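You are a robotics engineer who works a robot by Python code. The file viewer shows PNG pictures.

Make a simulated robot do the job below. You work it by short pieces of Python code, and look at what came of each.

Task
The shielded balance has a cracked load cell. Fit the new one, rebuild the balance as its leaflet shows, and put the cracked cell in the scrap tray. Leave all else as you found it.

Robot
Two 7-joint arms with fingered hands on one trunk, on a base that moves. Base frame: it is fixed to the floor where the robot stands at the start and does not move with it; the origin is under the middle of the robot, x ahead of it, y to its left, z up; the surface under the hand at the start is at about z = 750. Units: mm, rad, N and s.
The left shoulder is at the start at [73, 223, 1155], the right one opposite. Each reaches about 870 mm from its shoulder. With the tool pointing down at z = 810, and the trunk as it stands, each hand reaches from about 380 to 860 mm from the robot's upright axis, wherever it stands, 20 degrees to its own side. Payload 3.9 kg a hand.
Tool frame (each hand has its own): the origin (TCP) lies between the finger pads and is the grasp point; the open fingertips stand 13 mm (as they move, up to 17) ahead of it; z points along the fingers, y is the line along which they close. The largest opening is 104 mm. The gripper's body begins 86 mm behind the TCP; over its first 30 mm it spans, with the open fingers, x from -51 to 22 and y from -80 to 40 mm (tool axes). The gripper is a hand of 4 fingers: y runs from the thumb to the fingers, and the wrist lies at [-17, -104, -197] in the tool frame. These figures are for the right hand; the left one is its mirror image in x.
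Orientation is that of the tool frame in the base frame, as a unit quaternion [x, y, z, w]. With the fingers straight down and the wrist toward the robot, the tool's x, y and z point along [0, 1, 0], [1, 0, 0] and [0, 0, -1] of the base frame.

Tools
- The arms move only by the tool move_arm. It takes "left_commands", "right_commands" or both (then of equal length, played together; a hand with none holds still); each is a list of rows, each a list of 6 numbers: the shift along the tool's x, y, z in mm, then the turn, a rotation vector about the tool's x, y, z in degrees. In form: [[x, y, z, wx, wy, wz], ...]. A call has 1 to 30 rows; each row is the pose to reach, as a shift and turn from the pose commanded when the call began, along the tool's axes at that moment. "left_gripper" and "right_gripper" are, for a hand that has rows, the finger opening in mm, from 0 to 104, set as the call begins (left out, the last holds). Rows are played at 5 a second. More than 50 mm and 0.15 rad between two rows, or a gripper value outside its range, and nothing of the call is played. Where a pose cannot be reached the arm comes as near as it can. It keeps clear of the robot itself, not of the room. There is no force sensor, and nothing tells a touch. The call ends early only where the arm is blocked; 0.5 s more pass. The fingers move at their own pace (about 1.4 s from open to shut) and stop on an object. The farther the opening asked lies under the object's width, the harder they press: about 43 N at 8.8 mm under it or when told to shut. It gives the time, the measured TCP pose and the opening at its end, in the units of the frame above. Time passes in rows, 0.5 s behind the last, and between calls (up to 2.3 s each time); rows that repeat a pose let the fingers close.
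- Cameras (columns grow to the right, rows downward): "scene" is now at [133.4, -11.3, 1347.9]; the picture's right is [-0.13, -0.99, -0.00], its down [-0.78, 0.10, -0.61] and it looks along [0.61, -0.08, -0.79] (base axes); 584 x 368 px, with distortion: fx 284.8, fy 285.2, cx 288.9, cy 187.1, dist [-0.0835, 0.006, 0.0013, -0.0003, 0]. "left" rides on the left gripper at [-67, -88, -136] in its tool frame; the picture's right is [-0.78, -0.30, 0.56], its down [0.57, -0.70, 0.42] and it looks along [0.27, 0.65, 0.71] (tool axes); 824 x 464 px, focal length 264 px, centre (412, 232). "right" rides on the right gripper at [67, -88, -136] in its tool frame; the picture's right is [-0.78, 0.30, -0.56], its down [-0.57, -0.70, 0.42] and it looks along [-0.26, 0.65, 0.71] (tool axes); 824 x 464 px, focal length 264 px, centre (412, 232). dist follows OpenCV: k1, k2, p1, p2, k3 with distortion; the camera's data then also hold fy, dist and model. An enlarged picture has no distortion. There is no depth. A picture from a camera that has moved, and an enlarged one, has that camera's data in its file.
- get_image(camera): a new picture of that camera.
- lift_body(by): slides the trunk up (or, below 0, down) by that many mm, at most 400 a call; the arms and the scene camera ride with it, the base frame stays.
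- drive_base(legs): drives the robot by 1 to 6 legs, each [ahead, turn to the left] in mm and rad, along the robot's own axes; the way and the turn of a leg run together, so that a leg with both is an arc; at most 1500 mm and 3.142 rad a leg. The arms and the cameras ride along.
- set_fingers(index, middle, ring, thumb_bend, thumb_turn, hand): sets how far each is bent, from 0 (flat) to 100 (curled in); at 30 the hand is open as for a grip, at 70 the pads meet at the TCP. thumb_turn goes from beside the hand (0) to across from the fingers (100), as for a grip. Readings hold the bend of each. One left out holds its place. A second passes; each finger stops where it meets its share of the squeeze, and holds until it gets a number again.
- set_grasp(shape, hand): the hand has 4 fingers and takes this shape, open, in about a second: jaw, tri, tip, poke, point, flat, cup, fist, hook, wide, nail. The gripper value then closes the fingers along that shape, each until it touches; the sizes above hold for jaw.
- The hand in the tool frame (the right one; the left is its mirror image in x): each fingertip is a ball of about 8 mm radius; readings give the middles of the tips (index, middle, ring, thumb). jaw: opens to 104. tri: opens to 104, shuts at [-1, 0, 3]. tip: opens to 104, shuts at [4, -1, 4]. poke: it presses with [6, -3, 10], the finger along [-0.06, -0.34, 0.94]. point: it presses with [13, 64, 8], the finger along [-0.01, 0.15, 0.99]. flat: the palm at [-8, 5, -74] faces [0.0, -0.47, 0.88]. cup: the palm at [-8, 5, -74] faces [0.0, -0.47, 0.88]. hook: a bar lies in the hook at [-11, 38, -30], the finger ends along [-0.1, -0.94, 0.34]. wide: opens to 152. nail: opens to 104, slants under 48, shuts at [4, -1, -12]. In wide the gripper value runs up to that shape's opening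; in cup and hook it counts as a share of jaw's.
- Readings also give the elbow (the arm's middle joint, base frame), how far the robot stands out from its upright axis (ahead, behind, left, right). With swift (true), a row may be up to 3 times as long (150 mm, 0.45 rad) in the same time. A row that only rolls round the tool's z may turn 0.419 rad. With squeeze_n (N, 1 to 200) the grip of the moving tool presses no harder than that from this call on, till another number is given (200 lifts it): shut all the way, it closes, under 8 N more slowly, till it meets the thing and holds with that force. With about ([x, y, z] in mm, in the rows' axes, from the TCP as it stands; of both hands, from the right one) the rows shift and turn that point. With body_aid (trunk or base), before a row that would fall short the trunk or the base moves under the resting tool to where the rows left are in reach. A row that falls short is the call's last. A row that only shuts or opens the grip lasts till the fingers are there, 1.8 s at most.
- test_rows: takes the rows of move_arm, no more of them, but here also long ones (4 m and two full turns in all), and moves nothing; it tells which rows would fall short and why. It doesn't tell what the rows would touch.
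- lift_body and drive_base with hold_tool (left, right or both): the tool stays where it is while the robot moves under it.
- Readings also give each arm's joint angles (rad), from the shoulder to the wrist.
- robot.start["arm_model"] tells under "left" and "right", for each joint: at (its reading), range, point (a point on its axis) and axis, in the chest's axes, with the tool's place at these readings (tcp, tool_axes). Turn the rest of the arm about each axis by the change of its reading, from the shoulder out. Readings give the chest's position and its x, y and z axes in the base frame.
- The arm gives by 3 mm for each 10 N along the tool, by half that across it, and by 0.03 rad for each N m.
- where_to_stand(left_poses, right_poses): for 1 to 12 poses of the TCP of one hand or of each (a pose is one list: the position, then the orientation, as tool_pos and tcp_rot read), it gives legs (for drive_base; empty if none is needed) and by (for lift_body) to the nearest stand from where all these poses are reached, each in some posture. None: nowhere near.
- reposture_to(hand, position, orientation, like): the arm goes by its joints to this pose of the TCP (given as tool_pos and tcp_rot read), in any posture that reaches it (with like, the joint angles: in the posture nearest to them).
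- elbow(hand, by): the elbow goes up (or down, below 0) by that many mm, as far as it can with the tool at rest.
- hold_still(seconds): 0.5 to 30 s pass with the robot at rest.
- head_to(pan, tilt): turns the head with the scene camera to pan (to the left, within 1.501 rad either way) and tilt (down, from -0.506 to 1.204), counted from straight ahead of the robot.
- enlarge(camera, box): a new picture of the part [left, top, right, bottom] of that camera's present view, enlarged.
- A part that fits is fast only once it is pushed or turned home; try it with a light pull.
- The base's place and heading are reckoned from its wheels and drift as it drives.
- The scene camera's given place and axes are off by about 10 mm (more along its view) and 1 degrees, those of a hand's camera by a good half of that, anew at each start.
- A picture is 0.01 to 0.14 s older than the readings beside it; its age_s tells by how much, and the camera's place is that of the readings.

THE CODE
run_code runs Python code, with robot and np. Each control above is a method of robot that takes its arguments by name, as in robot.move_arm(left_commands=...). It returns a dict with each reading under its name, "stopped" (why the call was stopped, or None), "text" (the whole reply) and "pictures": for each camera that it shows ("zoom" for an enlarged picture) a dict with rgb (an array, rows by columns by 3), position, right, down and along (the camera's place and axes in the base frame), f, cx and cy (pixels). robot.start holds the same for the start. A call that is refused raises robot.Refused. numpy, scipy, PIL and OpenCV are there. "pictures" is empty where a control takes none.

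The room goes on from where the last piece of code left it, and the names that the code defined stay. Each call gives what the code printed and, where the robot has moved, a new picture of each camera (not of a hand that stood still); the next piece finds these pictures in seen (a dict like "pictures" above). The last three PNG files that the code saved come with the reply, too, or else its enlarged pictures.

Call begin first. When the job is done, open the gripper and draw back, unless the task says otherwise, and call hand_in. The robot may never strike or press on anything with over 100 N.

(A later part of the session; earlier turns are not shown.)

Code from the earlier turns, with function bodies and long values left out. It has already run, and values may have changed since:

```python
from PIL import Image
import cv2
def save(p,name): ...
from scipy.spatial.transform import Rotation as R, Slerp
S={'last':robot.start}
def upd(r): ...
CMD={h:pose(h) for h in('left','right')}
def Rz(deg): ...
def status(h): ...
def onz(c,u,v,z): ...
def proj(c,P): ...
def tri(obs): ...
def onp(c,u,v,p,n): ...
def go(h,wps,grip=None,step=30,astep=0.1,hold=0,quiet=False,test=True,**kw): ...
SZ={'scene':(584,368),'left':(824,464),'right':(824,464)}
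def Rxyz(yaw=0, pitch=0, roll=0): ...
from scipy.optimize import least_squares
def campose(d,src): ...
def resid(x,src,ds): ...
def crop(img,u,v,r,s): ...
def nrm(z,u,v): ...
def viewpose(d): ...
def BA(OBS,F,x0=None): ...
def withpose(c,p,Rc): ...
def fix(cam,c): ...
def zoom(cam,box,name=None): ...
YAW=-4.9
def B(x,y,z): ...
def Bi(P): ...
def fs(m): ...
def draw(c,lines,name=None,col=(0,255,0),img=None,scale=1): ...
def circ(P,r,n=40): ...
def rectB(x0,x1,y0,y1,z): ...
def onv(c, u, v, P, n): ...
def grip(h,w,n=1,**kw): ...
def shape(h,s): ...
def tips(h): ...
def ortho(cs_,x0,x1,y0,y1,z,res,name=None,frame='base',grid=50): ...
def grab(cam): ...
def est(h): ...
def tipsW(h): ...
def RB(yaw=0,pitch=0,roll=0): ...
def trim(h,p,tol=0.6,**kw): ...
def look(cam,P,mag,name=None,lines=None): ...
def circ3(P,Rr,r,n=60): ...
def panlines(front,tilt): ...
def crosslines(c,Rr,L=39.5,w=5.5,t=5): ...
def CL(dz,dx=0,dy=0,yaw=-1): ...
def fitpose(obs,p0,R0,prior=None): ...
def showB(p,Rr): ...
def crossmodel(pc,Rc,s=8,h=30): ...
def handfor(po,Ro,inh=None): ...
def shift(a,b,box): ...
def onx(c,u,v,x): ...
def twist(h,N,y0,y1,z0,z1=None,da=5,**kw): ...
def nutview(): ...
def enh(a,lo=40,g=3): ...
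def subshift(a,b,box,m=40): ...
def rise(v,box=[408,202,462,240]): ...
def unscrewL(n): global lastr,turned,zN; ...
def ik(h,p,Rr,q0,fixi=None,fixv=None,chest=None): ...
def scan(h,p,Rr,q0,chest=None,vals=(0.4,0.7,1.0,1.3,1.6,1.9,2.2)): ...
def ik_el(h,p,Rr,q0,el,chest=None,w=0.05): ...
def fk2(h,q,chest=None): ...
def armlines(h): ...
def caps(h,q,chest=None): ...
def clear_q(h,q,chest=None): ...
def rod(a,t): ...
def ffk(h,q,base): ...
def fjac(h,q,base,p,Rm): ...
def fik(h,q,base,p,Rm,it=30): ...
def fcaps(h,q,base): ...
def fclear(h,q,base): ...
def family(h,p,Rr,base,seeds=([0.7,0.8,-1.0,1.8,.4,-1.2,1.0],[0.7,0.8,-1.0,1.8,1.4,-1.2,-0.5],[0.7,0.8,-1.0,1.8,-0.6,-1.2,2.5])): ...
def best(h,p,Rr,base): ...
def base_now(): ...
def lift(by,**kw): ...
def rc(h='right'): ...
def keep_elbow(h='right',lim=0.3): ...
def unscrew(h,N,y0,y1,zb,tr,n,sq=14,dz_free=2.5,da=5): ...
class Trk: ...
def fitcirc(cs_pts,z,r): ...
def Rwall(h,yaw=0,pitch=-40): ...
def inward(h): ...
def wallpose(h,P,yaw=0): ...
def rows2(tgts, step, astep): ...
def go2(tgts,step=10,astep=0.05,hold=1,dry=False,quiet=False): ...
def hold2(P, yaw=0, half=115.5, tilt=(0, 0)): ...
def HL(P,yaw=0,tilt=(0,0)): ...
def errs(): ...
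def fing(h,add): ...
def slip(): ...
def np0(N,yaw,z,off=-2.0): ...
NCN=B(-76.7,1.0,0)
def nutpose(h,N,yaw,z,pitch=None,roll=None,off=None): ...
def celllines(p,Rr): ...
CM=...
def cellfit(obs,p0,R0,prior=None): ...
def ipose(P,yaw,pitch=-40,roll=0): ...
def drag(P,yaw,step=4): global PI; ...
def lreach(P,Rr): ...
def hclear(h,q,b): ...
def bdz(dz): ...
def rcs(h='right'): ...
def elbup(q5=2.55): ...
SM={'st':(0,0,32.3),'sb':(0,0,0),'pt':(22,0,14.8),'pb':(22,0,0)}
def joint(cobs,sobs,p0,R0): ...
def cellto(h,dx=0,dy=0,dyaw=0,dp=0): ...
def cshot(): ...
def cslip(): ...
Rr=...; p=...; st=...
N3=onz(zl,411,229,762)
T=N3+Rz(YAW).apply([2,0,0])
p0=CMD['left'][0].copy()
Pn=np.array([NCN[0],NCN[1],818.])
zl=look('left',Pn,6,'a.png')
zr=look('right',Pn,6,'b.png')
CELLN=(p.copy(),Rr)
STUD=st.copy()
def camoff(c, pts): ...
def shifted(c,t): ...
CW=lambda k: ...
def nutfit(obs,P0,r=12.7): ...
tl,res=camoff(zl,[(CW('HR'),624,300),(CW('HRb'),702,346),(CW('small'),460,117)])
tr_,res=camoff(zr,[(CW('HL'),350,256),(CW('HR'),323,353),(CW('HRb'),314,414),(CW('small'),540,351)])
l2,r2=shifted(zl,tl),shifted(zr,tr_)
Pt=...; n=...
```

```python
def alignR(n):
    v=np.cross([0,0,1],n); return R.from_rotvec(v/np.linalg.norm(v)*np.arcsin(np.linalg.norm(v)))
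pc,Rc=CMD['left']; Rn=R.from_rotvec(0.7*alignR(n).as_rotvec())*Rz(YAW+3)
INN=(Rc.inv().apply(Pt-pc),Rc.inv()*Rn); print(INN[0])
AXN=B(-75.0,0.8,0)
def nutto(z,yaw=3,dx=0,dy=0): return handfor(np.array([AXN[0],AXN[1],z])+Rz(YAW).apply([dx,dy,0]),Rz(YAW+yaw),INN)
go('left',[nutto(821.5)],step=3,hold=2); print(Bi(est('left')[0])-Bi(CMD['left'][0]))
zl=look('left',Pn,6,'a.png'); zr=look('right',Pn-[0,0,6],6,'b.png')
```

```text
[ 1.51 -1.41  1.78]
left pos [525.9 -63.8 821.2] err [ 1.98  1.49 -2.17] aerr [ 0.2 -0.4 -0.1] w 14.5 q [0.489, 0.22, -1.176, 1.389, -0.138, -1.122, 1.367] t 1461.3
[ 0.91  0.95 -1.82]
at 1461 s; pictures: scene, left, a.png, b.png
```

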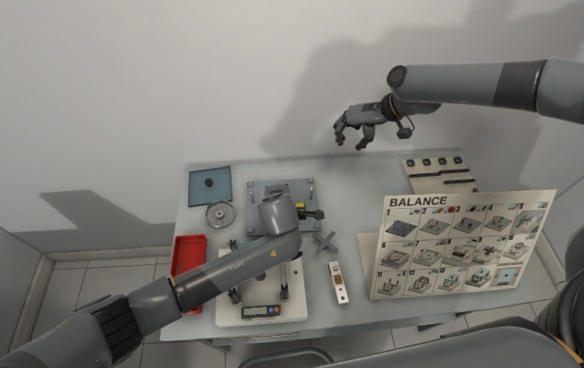

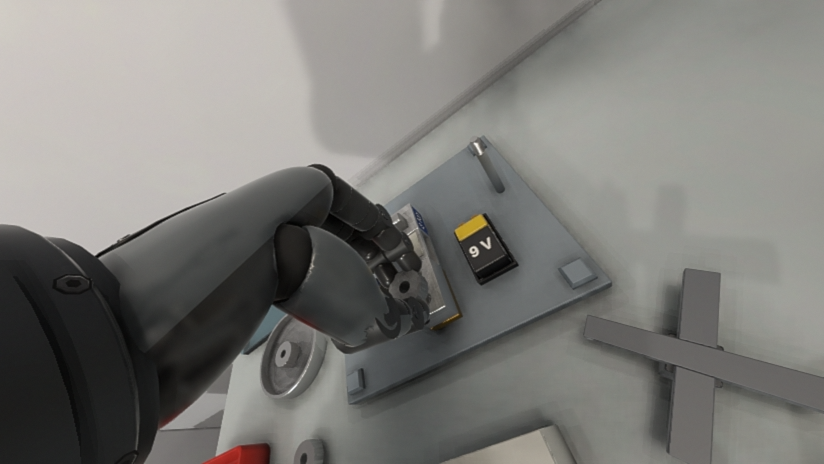

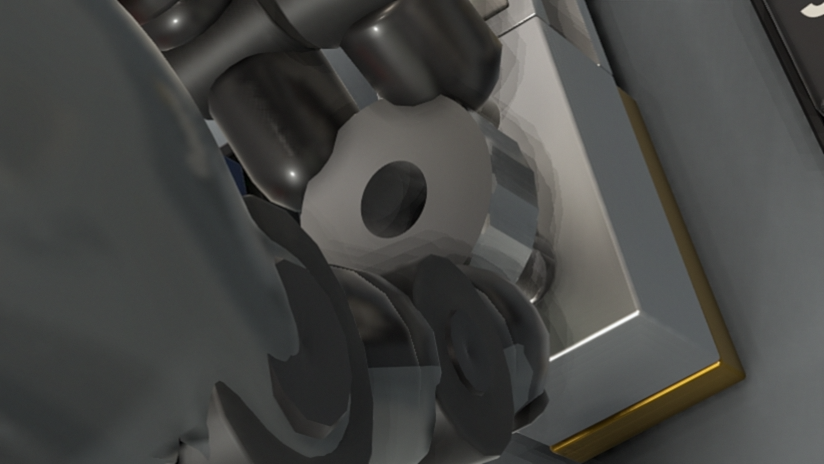

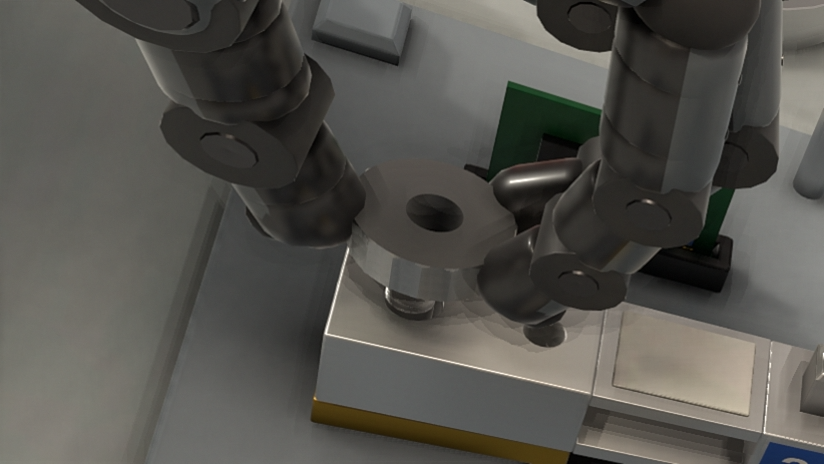

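```python
tl,res=camoff(zl,[(CW('HR'),639,312),(CW('HRb'),719,362)]); print(tl,res)
tr_,res=camoff(zr,[(CW('HR'),326,335),(CW('HRb'),316,397),(CW('small'),545,333)]); print(tr_,res)
l2,r2=shifted(zl,tl),shifted(zr,tr_)
t=tri([(l2,394,199),(r2,434,213)]); print(Bi(t[0]),t[1], Bi(onz(l2,394,199,t[0][2])),Bi(onz(r2,434,213,t[0][2])))
```

```text
[-1.08 -0.88  0.9 ] [ 1.  2. -1. -2.]
[ 0.07 -0.48 -2.02] [-0. -1. -0.  0.  1.  1.]
[-73.94   0.28 822.  ] [0.04 0.04] [-73.96   0.25 822.  ] [-73.93   0.33 822.  ]
at 1461 s; pictures: none, as the robot has not moved
```

```python
def nshot(): return zoom('left',[365,255,460,309])
nref=nshot(); save(nref,'c.png')
def nslip(box=(290,170,420,300)):
    c=nshot(); a=cv2.cvtColor(np.ascontiguousarray(nref['rgb']),cv2.COLOR_RGB2GRAY); b=cv2.cvtColor(np.ascontiguousarray(c['rgb']),cv2.COLOR_RGB2GRAY)
    x0,y0,x1,y1=box; m=cv2.matchTemplate(b[y0-40:y1+40,x0-40:x1+40],a[y0:y1,x0:x1],cv2.TM_CCOEFF_NORMED); _,v,_,l=cv2.minMaxLoc(m); return (l[0]-40,l[1]-40,round(v,2))
NDX,NDY=-1.0,0.4
for z in (820,818,816,814,812):
    go('left',[nutto(z,3,NDX,NDY)],step=1,hold=1,quiet=True); e=(Bi(est('left')[0])-Bi(CMD['left'][0])).round(1); s=nslip(); print(z,e,s,S['left_width'])
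    if abs(s[0])+abs(s[1])>8: break
zl=look('left',Pn-[0,0,6],6,'a.png'); zr=look('right',Pn-[0,0,6],6,'b.png')
```

```text
820 [ 1.4  0.4 -1.4] (-1, 3, 0.99) 14.5
818 [ 0.   1.1 -2.1] (-2, 4, 0.97) 14.5
816 [ 0.1  0.9 -0.6] (-1, 4, 0.96) 14.5
814 [-0.2  0.9 -0.5] (-2, 4, 0.97) 14.5
812 [-0.4  0.3 -0.8] (-2, -4, 0.96) 14.3
at 1465 s; pictures: scene, left, c.png, a.png, b.png
```

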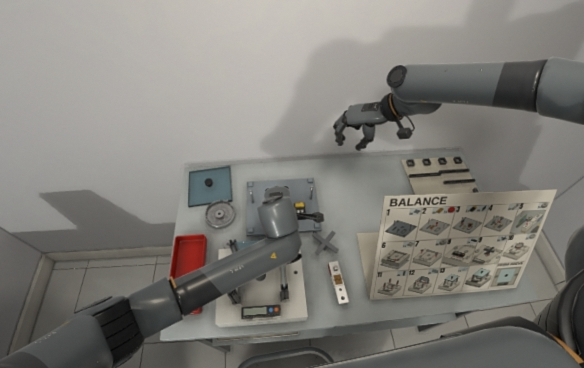

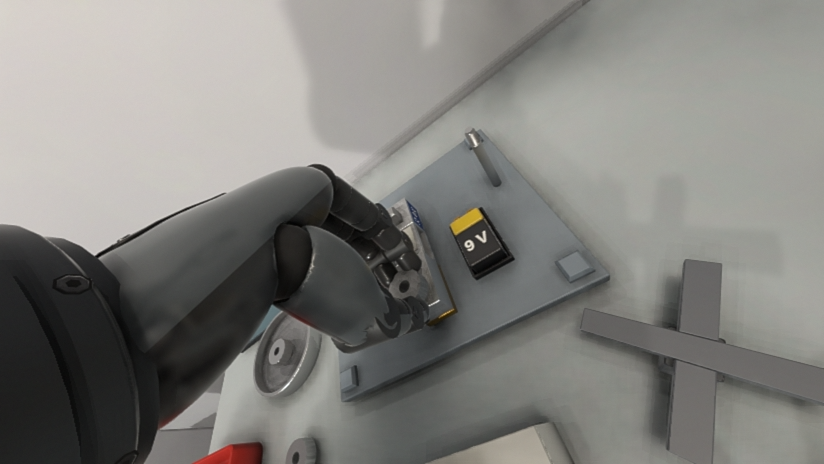

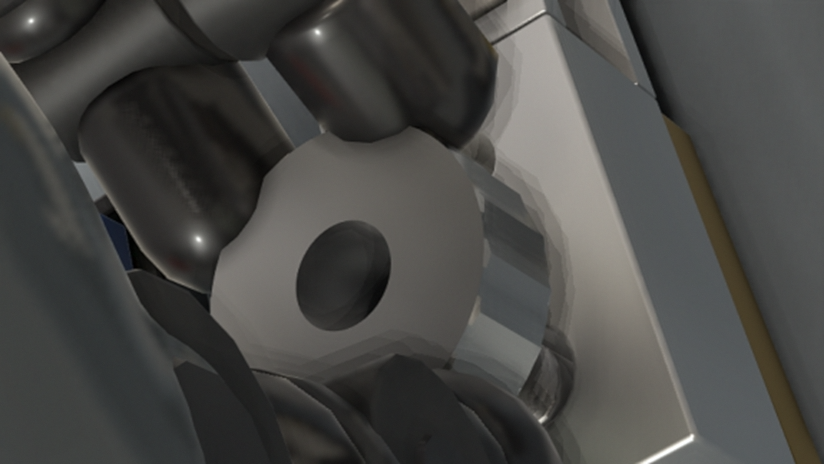

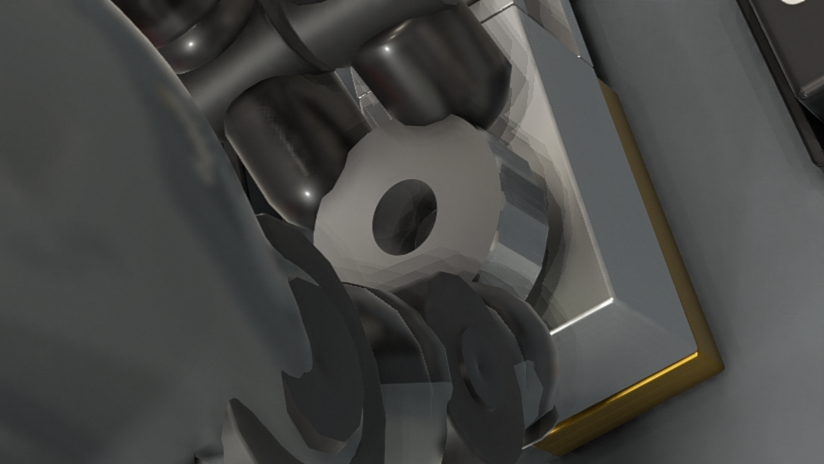

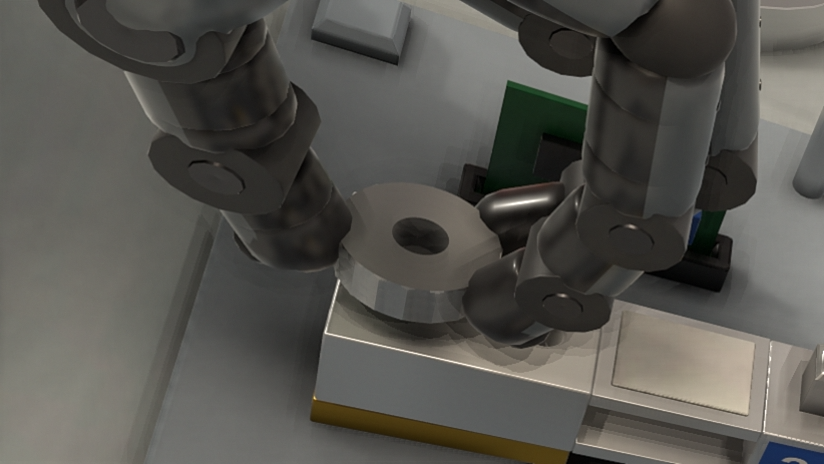

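```python
go('left',[nutto(811.3,3,NDX,NDY)],step=1,hold=1,quiet=True)
go('left',[nutto(811.3-0.3*i/18,3-88*i/18,NDX,NDY) for i in range(1,19)],astep=0.14,hold=1)
zr=look('right',Pn-[0,0,6],6,'a.png')
grip('left',34)
twist('left',NCN,-85,5,813,hold=1,da=7)
zl=look('left',Pn-[0,0,6],6,'b.png'); zr=look('right',Pn-[0,0,6],6,'c.png')
```

```text
left pos [519.5 -64.9 812.8] err [-0.7  -0.22 -0.07] aerr [-0.2 -0.3 -0.2] w 14.2 q [1.08, 0.422, -1.55, 1.232, 1.852, -0.574, -0.876] t 1469.6
at 1474 s; pictures: scene, left, a.png, b.png, c.png
```

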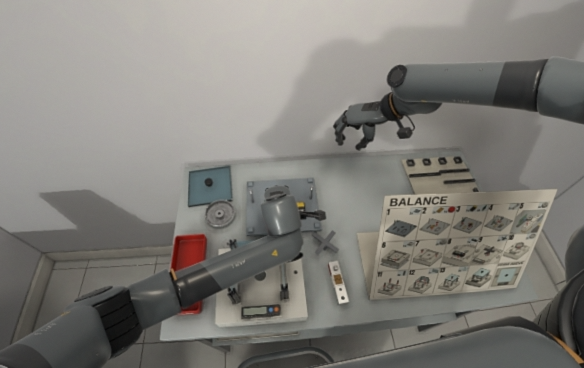

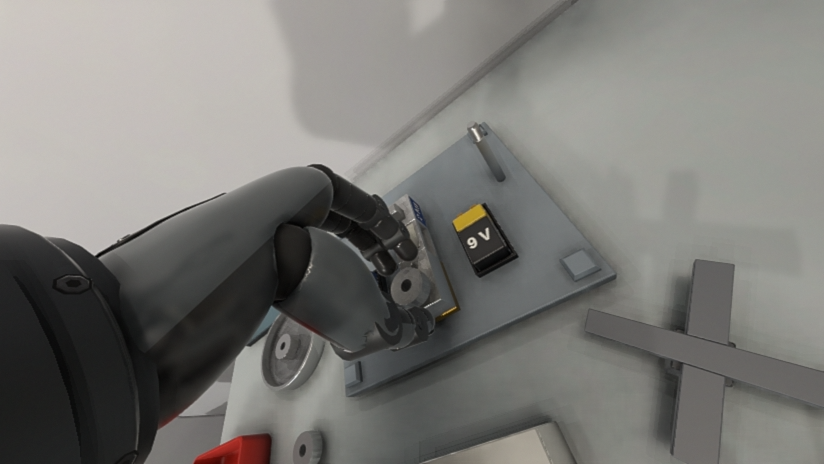

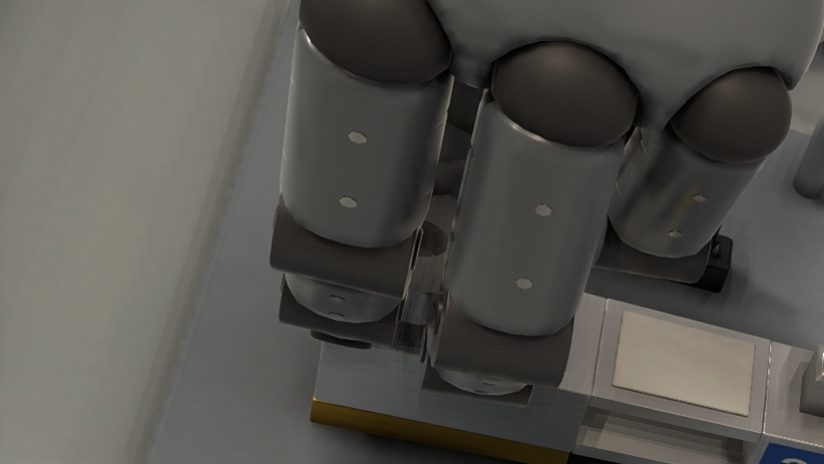

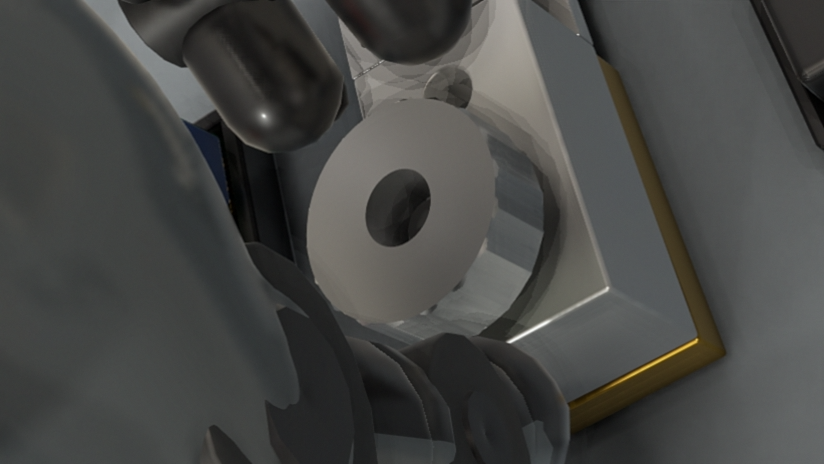

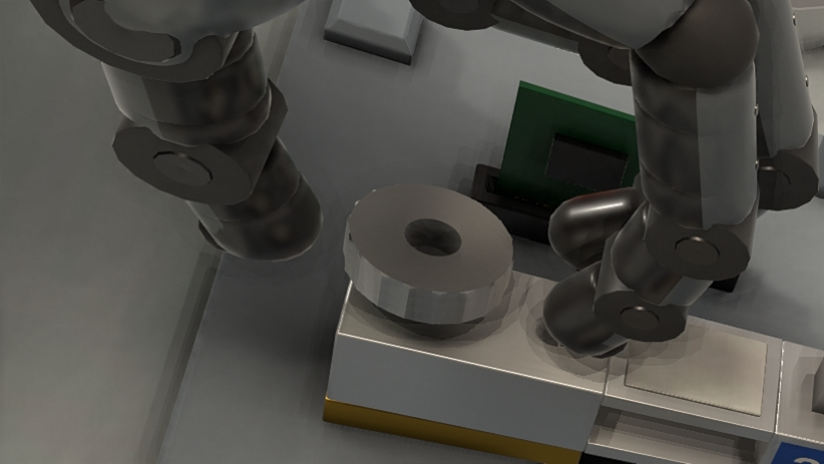

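```python
def mktrk(cam,P,mag,nb,rb,r0,name=None):
    c=grab(cam); u,v=proj(c,P); W,H=SZ[cam]; w,h=W/mag,H/mag
    x0=np.clip(u-w/2,0,W-w); y0=np.clip(v-h/2,0,H-h); box=[int(round(x0)),int(round(y0)),int(round(x0))+int(round(w)),int(round(y0))+int(round(h))]
    ref=zoom(cam,box); t=Trk(cam,box,ref,P,nb,rb,r0)
    if name:
        im=np.ascontiguousarray(ref['rgb']).copy()
        for b_,col in((nb,(0,255,0)),(rb,(255,0,0))): cv2.rectangle(im,tuple(b_[:2]),tuple(b_[2:]),col,1)
        Image.fromarray(im).save(name)
    return t
trN=mktrk('right',Pn-[0,0,6],6,[395,208,472,262],[310,375,590,440],0,'a.png'); print(trN())
U={'turned':88,'last':0.0}
def screw(h,N,y0,y1,ztop0,tr,n,sq=14,da=5,dzt=1.0,push=0.8,wopen=34,zmin=0):
    for k in range(n):
        z=max(zmin,ztop0+U['last']+dzt)
        grip(h,0,squeeze_n=sq); w0=S[h+'_width']
        twist(h,N,y0,y1,z,z-push,hold=1,da=da); U['turned']+=abs(y1-y0); w1=S[h+'_width']
        grip(h,wopen)
        twist(h,N,y1,y0,z,hold=1,da=7)
        r1=tr(); U['last']=r1[0]; print(U['turned'],r1,w0,w1,end=' | ')
        if h=='right':
            c1=rc(h); print('rc',c1,end=' ')
            if c1<25: upd(robot.elbow(hand=h,by=-8))
            assert c1>18
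        if r1[1]<0.5: print('tracker lost'); break
screw('left',NCN,5,-85,812.3,trN,4,dzt=0.5)
save(trN.v,'b.png')
```

```text
(0.04, 1.0)
178 (-0.28, 1.0) 16.6 15.8 | 268 (-0.52, 0.99) 15.3 15.3 | 358 (-0.92, 0.99) 17.6 15.1 | 448 (-1.16, 0.99) 17.1 15.8 |
at 1514 s; pictures: scene, a.png, b.png
```

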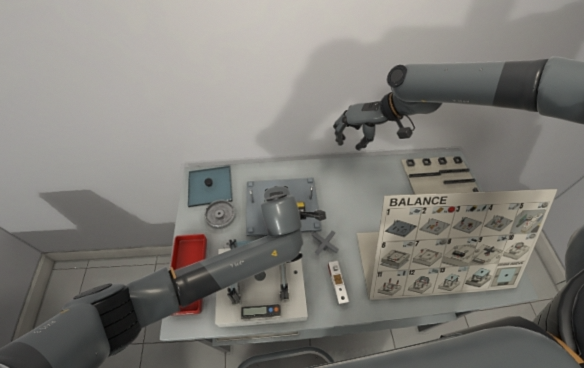

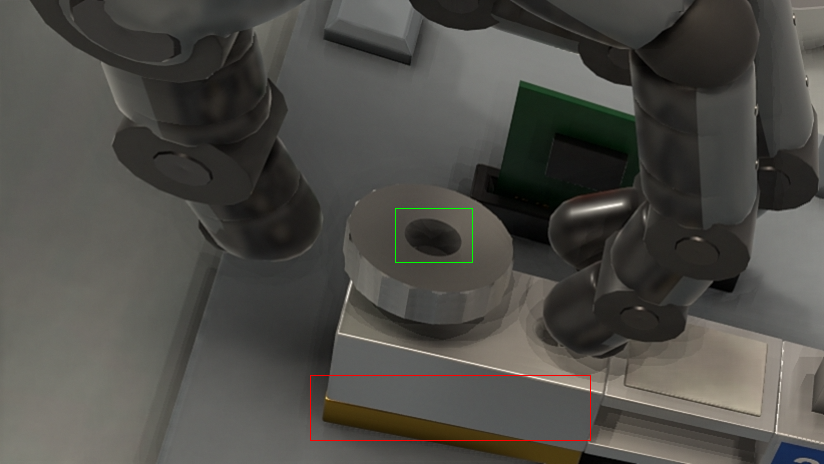

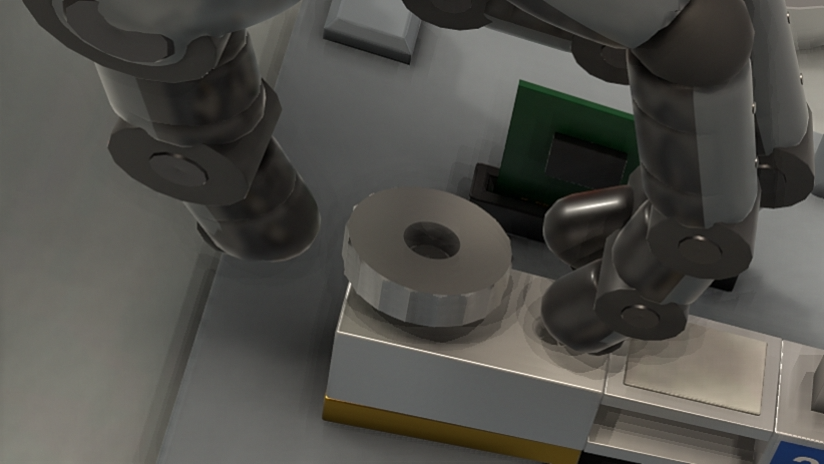

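```python
trN.nb=[365,176,470,206]; print(trN())
screw('left',NCN,5,-85,812.3,trN,9,dzt=0.8,zmin=809.3,push=0.5)
save(trN.v,'b.png')
```

```text
(-1.24, 0.99)
538 (-1.48, 0.97) 19.7 17.8 | 628 (-1.8, 0.98) 17.2 14.2 | 718 (-2.2, 0.97) 18.0 16.0 | 808 (-2.44, 0.97) 16.9 14.8 | 898 (-2.84, 0.96) 16.6 14.8 | 988 (-3.08, 0.96) 18.3 15.0 | 1078 (-3.4, 0.95) 16.6 16.5 | 1168 (-3.72, 0.95) 14.7 14.2 | 1258 (-3.96, 0.96) 17.8 16.8 |
at 1605 s; pictures: scene, b.png
```

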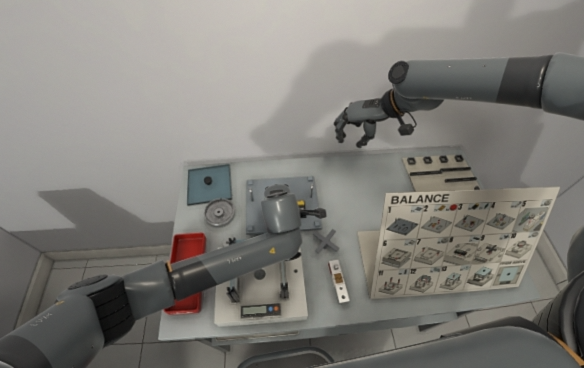

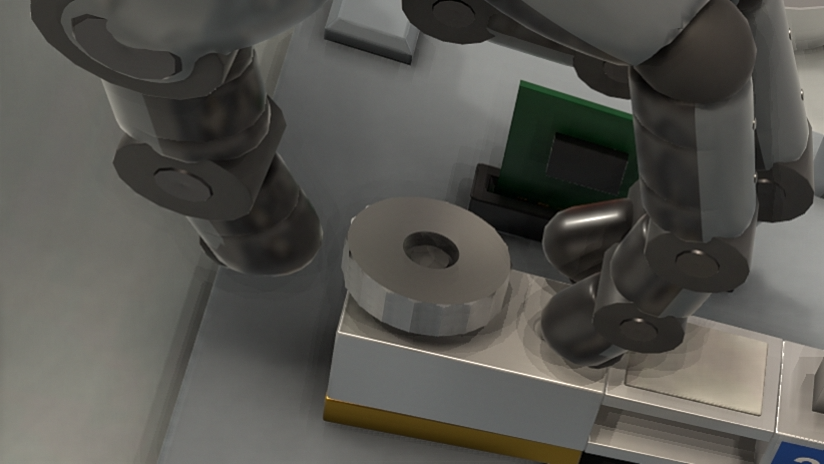

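```python
print(S['chest position'])
for k in range(6):
    last=U['last']
    screw('left',NCN,5,-85,812.3,trN,1,dzt=0.8,zmin=809.3,push=0.4)
    if last-U['last']<0.14: break
save(trN.v,'b.png'); print(S['chest position'])
```

```text
[0.6, -1.5, 1305.0]
1348 (-4.36, 0.95) 17.6 14.9 | 1438 (-4.92, 0.94) 20.1 16.1 | 1528 (-4.84, 0.94) 13.3 13.5 | [0.1, -0.9, 1305.8]
at 1635 s; pictures: scene, b.png
```

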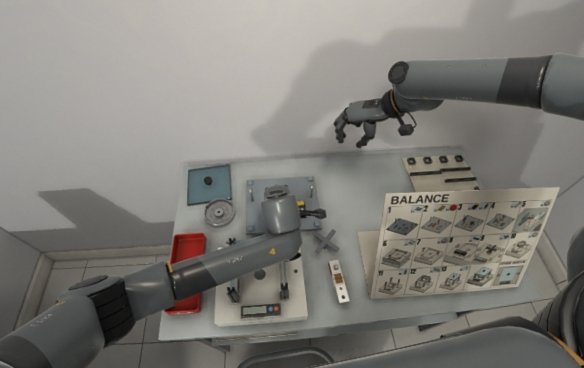

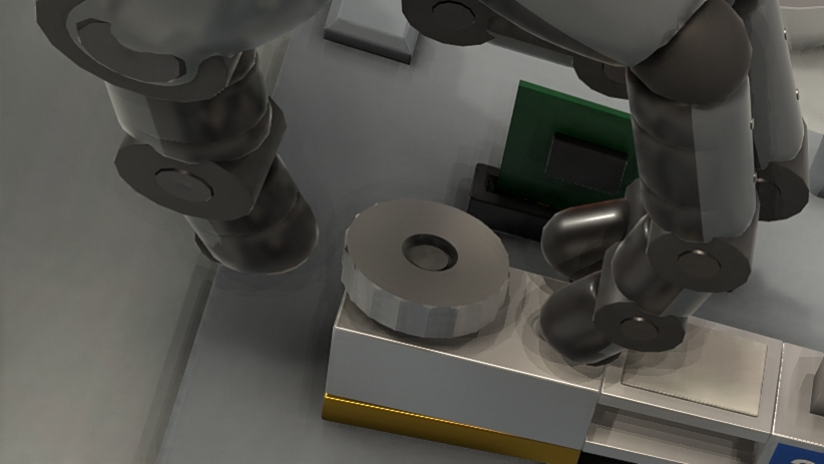

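```python
def facets(z,P,zz,a0=-150,a1=-60,r=12.6):
    g=cv2.cvtColor(np.ascontiguousarray(z['rgb']),cv2.COLOR_RGB2GRAY).astype(np.float32)
    an=np.arange(a0,a1,0.25); out=[]
    for dz in zz:
        uv=np.array([proj(z,np.array(P)+[r*np.cos(np.radians(a)),r*np.sin(np.radians(a)),dz]) for a in an]).astype(np.float32)
        out.append(cv2.remap(g,uv[None,:,0]-0.5,uv[None,:,1]-0.5,cv2.INTER_LINEAR)[0])
    return np.array(out)
strips=[]
def snap():
    z=zoom('right',trN.box); b=subshift(trN.ref,z,trN.rb); M=np.float32([[1,0,-b[0]],[0,1,-b[1]]])
    im=cv2.warpAffine(np.ascontiguousarray(z['rgb']),M,(824,464)); strips.append(cv2.resize(im[270:345,330:520],None,fx=4,fy=2,interpolation=cv2.INTER_CUBIC))
snap()
grip('left',0,squeeze_n=26); print(S['left_width']); snap()
y=5
for k in range(6):
    twist('left',NCN,y,y-4,809.5,809.5,hold=2,da=2); y-=4; snap(); e=(CMD['left'][1].inv()*est('left')[1]).as_rotvec(degrees=True); print(y,e.round(1),S['left_width'])
Image.fromarray(np.vstack(strips)).save('a.png')
```

```text
14.6
1 [-0.2  0.2  0.2] 13.6
-3 [-0.2  0.2  0.1] 12.3
-7 [-0.2  0.4 -0.1] 12.1
-11 [-0.2  0.2 -0.1] 12.0
-15 [-0.1  0.2 -0.5] 11.7
-19 [-0.3  0.1  0.1] 11.1
at 1642 s; pictures: scene, left, a.png
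```

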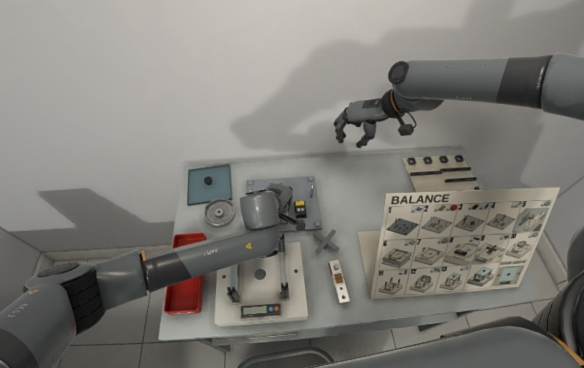

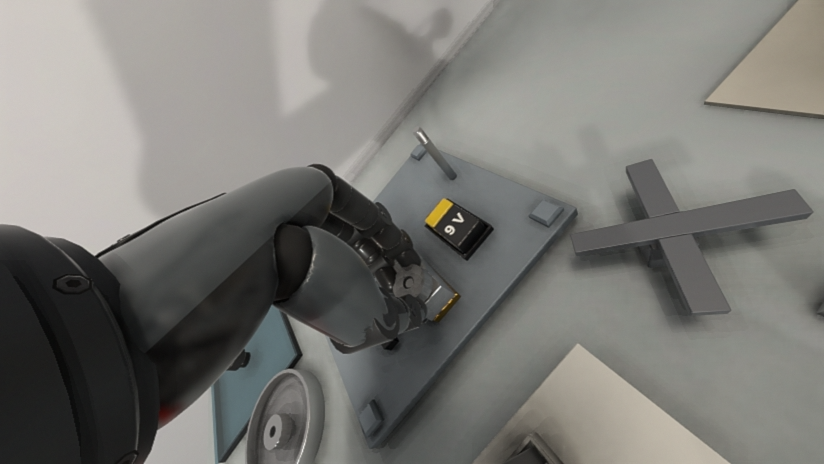

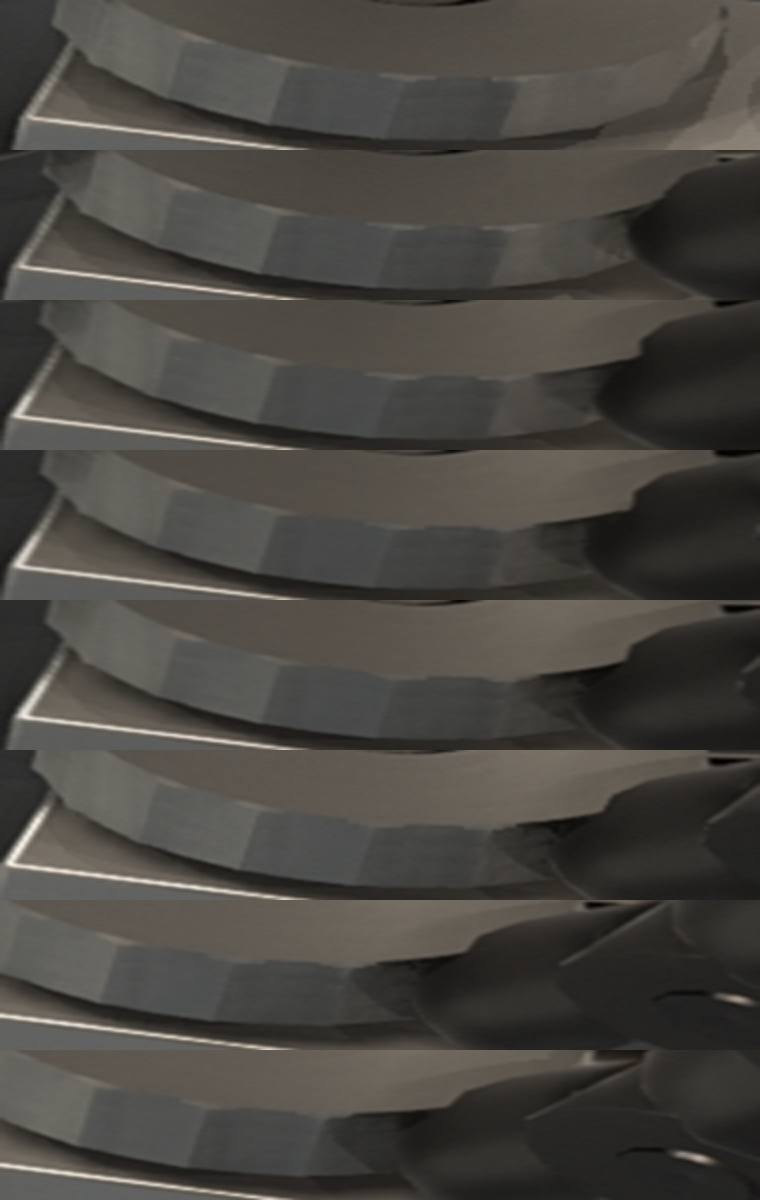

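```python
grip('left',34,squeeze_n=14)
twist('left',NCN,-19,5,809.3,hold=1,da=7); print(trN())
grip('left',0,squeeze_n=12)
twist('left',NCN,5,5,809.3,812,hold=2); print('pull',trN(),S['left_width'],(est('left')[0]-CMD['left'][0]).round(1))
twist('left',NCN,5,5,812,810,hold=0)
grip('left',34)
go('left',[nutpose('left',NCN,5,850),(np.array([600,100,930.]),Rxyz(-40,10))],step=25,hold=1)
zl=look('left',B(-40,0,790),4.5,'a.png'); zr=look('right',B(-40,0,795),4.5,'b.png'); zs=look('scene',B(-40,0,795),5,'c.png')
```

```text
(-4.6, 0.96)
pull (-4.44, 0.84) 17.4 [ 0.2  0.8 -4. ]
left pos [600.6 102.8 928. ] err [ 0.6  2.8 -2. ] aerr [ 0.3 -0.  -0.2] w 35.2 q [0.826, 1.026, -1.312, 1.794, 0.632, -0.442, 0.67] t 1651.5
at 1652 s; pictures: scene, left, a.png, b.png, c.png
```

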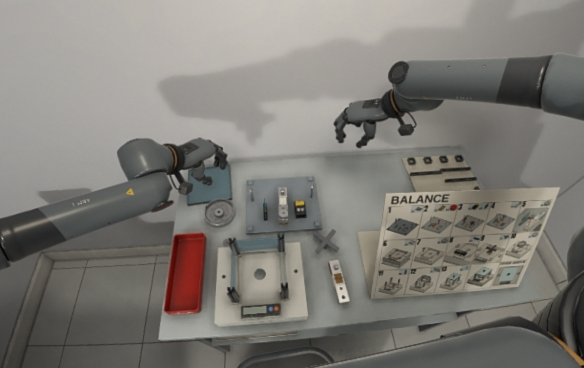

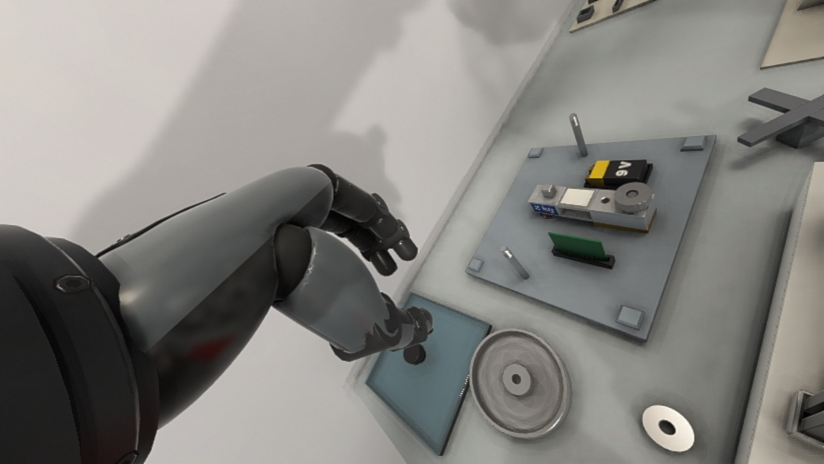

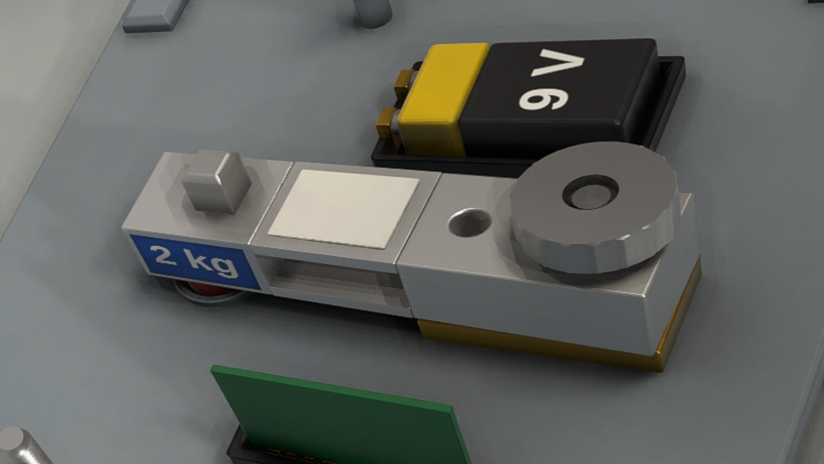

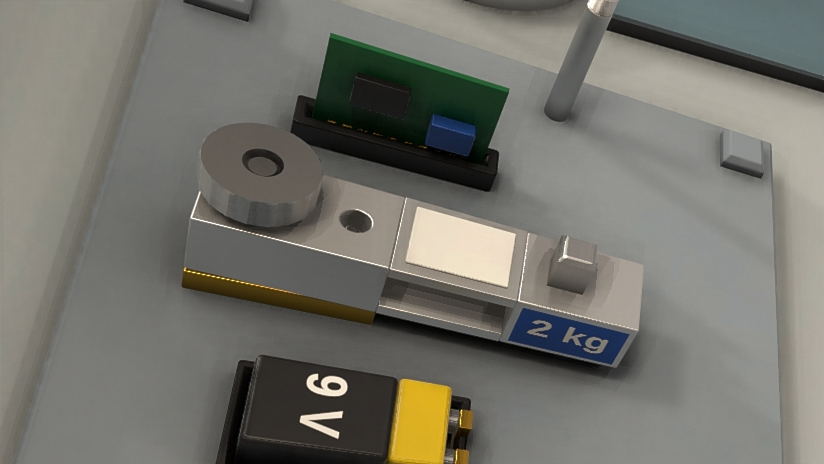

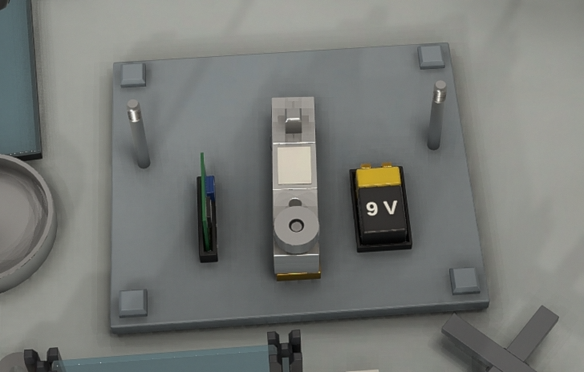

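```python
SM['nt']=(0,0,33.3)
p,Rr,st=joint([(zr,'HR',191,219),(zr,'HRb',185,270),(zr,'PR',639,331),(zr,'PRb',617,367),(zr,'PL',643,264),(zr,'small',356,220),
 (zl,'HL',643,294),(zl,'HR',694,195),(zl,'HLb',656,357),(zl,'PL',121,227),(zl,'PLb',149,274),(zl,'PR',165,152),(zl,'small',469,222),
 (zs,'HL',274,255),(zs,'HR',319,252),(zs,'PL',272,97),(zs,'PR',315,95)],
 [(zr,'nt',262,162),(zl,'nt',590,192),(zs,'nt',297,224)],B(-76,0,795),Rz(YAW))
pegtop=tri([(zr,579,248),(zl,206,165),(zs,293,112)]); print(Bi(pegtop[0]),pegtop[1])
sl,sr=onz(zs,134,105,827.5),onz(zs,440,86,827.5); pg=onz(zs,293,112,pegtop[0][2]); print(Bi(sl),Bi(sr),Bi(pg),Bi(pg)-(Bi(sl)+Bi(sr))/2)
```

```text
res [-1, 0, -1, -3, -1, -1, -1, 0, 1, 1, 2, 3, 3, 2, 0, -1, -3, -2, 1, 0, -1, -1, 0, 1, -1, 1, 1, -1, 0, 1, 0, 0, -2, 0, 1, 0, 1, 0, 0, 0]
cell B [-74.4  -0.7 795.7] ypr [-2.5 -0.4  0.3] stud B [-75.   -1.  776.7] syaw -0.0 T [-0.5 -1.1  0.6  0.7  1.9 -0.5 -0.2 -0.5 -0. ]
   big 0 [ 0.7  0.3 19. ]   big -21 [ 0.8  0.4 -2. ]   small 0 [ 0.6 -0.6 19.2]   small -21 [ 0.8 -0.5 -1.8]
[  1.19  -3.2  808.67] [1.03 1.2  1.32]
[  1.04  87.62 827.5 ] [  0.3  -90.97 827.5 ] [  1.56  -4.49 808.67] [  0.89  -2.81 -18.83]
at 1652 s; pictures: none, as the robot has not moved
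```

```python
CELLN=(p.copy(),Rr)
REFY={'l':zl,'s':zs}
go('right',[(np.array([610,-150,930.]),Rxyz(75,0))],grip=38,step=25,quiet=True); print(rc())
go('right',[(B(5,-3,860),RB(88,0))],step=25,quiet=True); print(rc(),S['right_joint angles'])
go('right',[(B(5,-3,825),RB(88,0))],step=12,hold=1); print(rc(),Bi(est('right')[0]))
zr=look('right',B(-10,0,800),2.5,'a.png'); zl=look('left',B(-10,0,805),4,'b.png'); zs=look('scene',B(-10,0,820),5,'c.png')
```

```text
99
129 [1.269, 0.66, -1.693, 1.178, 2.309, -0.635, -1.166]
right pos [599.7 -74.4 825.2] err [-2.29  0.02  0.2 ] aerr [-0.1  0.5  0.1] w 36.3 q [1.187, 0.586, -1.642, 1.058, 2.285, -0.653, -1.227] t 1655.8
103 [  3.83  -3.22 824.27]
at 1656 s; pictures: scene, right, a.png, b.png, c.png
```

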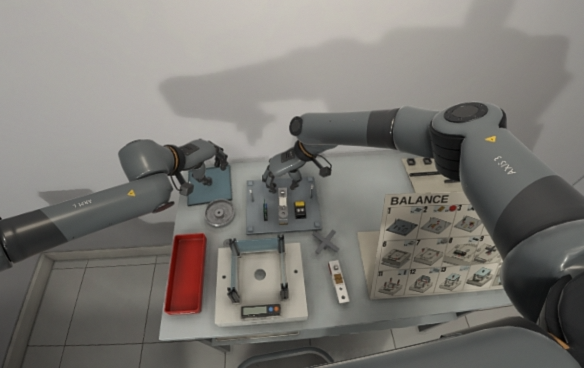

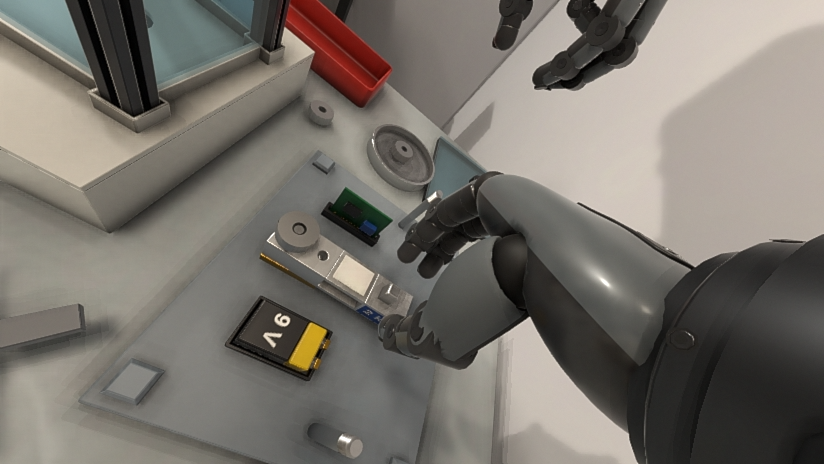

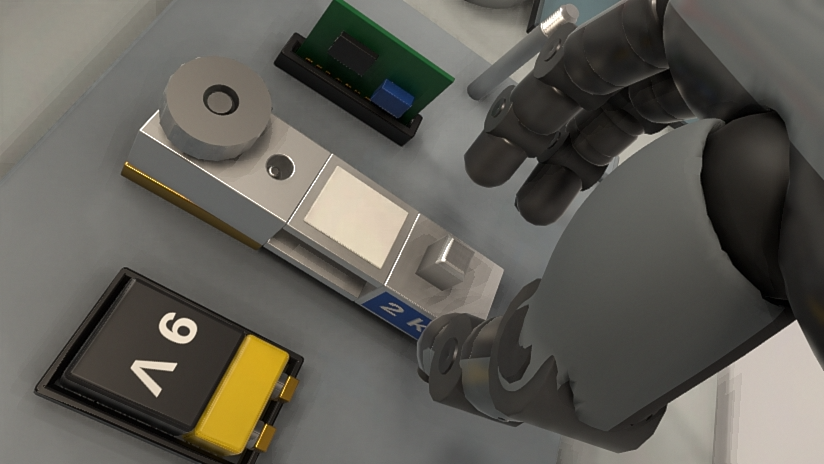

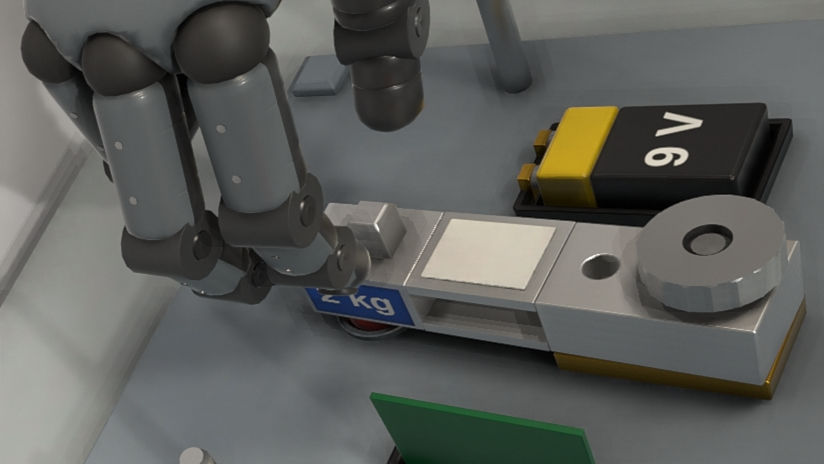

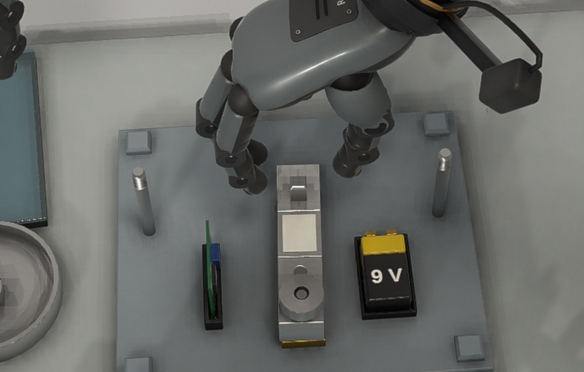

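```python
go('right',[(B(6,-3.3,792),RB(87.5,0))],step=6,hold=1); print(rc(),Bi(est('right')[0]))
c=grab('scene'); u,v=proj(c,B(-20,0,795)); SB=[int(u-49),int(v-31),int(u-49)+98,int(v-31)+62]
sref=zoom('scene',SB,'a.png')
def ytrack():
    z=zoom('scene',SB); ug,vg=proj(sref,B(-25,-2,795)); ub,vb=proj(sref,B(-50,-50,779)); ul,vl=proj(sref,B(-50,53,790))
    g=subshift(sref,z,[int(ug-27),int(vg-25),int(ug+27),int(vg+25)],m=20); b=subshift(sref,z,[int(ub-35),int(vb-30),int(ub+35),int(vb+40)],m=20)
    ppm=np.linalg.norm(proj(sref,B(-25,1,795))-proj(sref,B(-25,0,795)))
    return round(float(-(g[0]-b[0])/ppm*76.5/50),2),np.round(g,2),np.round(b,2)
print(ytrack())
grip('right',0,squeeze_n=14); print(S['right_width'],ytrack(),Bi(est('right')[0]))
for dy in (1,2):
    go('right',[(B(6,-3.3+dy,792),RB(87.5+dy*0.7,0))],step=1,hold=2,quiet=True); print(dy,S['right_width'],ytrack(),Bi(est('right')[0]).round(1),np.array(S['right_fingertips'])[[0,1,3],1])
zoom('scene',SB,'b.png');
```

```text
right pos [600.8 -77.6 790.6] err [-2.17 -2.79 -1.4 ] aerr [-0.2  0.   0.2] w 36.3 q [1.112, 0.494, -1.599, 0.901, 2.283, -0.672, -1.314] t 1657.4
74 [  4.18  -5.88 790.32]
(0.02, array([-0.03, -0.01,  1.  ]), array([-0.  , -0.01,  1.  ]))
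23.8 (-0.07, array([ 0.23, -0.06,  0.99]), array([ 0.13, -0.12,  1.  ])) [  4.29  -5.9  790.26]
1 23.0 (0.14, array([-0.8 ,  0.1 ,  0.99]), array([-0.61,  0.03,  0.98])) [  3.8  -3.4 790.4] [ 21.1  21.3 -15.5]
2 22.9 (0.39, array([-1.52,  0.13,  0.98]), array([-1.01,  0.07,  1.  ])) [  4.5  -3.9 790.2] [ 21.1  19.8 -17.7]
at 1661 s; pictures: scene, right, a.png, b.png
```

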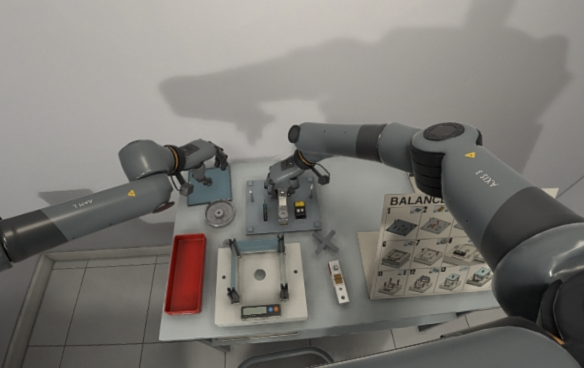

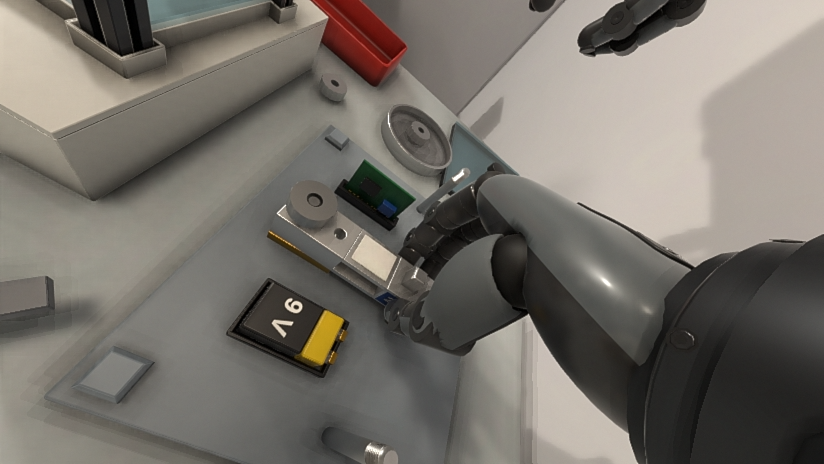

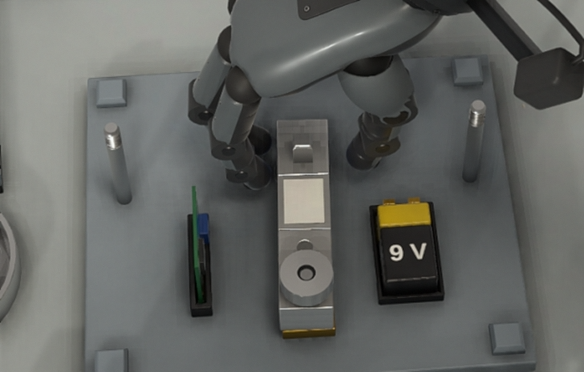

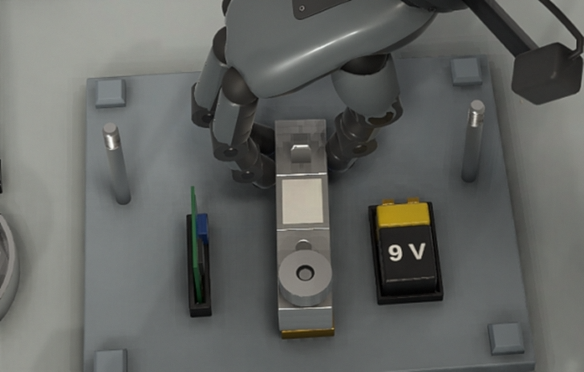

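```python
for dy in (3,4,5,6):
    go('right',[(B(6,-3.3+dy,792),RB(min(90,87.5+dy*0.6),0))],step=1,hold=2,quiet=True); yt=ytrack(); print(dy,S['right_width'],yt,Bi(est('right')[0]).round(1),np.array(S['right_fingertips'])[[0,1,3],1])
    if yt[0]>2.7: break
zoom('scene',SB,'b.png');
```

```text
3 22.8 (0.74, array([-2.19,  0.03,  0.99]), array([-1.21, -0.08,  0.99])) [  4.5  -3.4 789.6] [ 21.1  19.8 -17.7]
4 22.9 (1.0, array([-2.54, -0.04,  0.98]), array([-1.23, -0.17,  0.99])) [  4.7  -2.4 789.8] [ 20.4  19.8 -17.7]
5 22.9 (1.2, array([-3.32, -0.01,  0.98]), array([-1.73, -0.21,  0.99])) [  4.6  -2.4 790.2] [ 20.4  19.4 -18.2]
6 22.6 (1.34, array([-3.54, -0.03,  0.98]), array([-1.77, -0.26,  0.99])) [  4.6  -2.  790.2] [ 20.4  19.4 -18.2]
at 1664 s; pictures: scene, b.png
```

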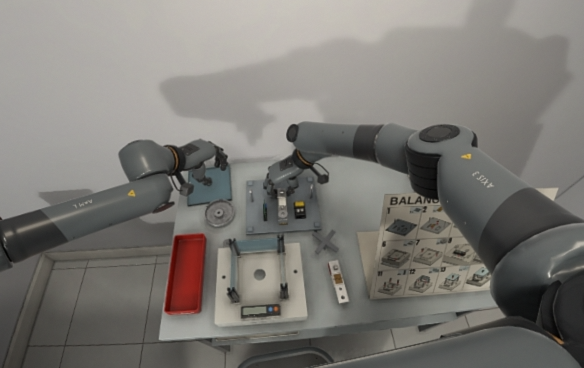

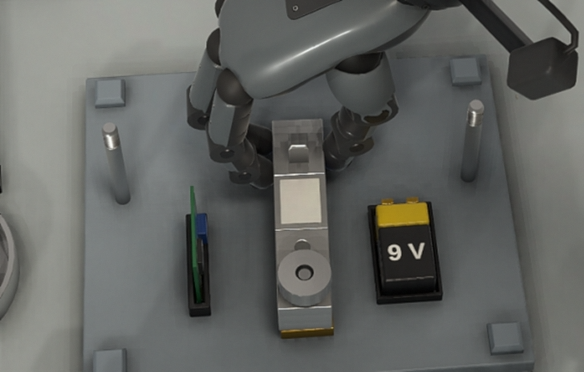

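```python
go('right',[(B(6,-1.5,792),RB(89,0))],step=1,hold=2,quiet=True); print(ytrack())
grip('right',36,squeeze_n=5); print(ytrack())
upd(robot.hold_still(seconds=1)); print(ytrack())
zoom('scene',SB,'b.png');
```

```text
(0.9, array([-0.75,  0.71,  0.98]), array([0.44, 0.56, 0.97]))
(0.58, array([-0.78,  0.52,  0.97]), array([-0.01,  0.41,  0.98]))
(0.59, array([-0.9 ,  0.5 ,  0.97]), array([-0.12,  0.39,  0.98]))
at 1668 s; pictures: scene, right, b.png
```

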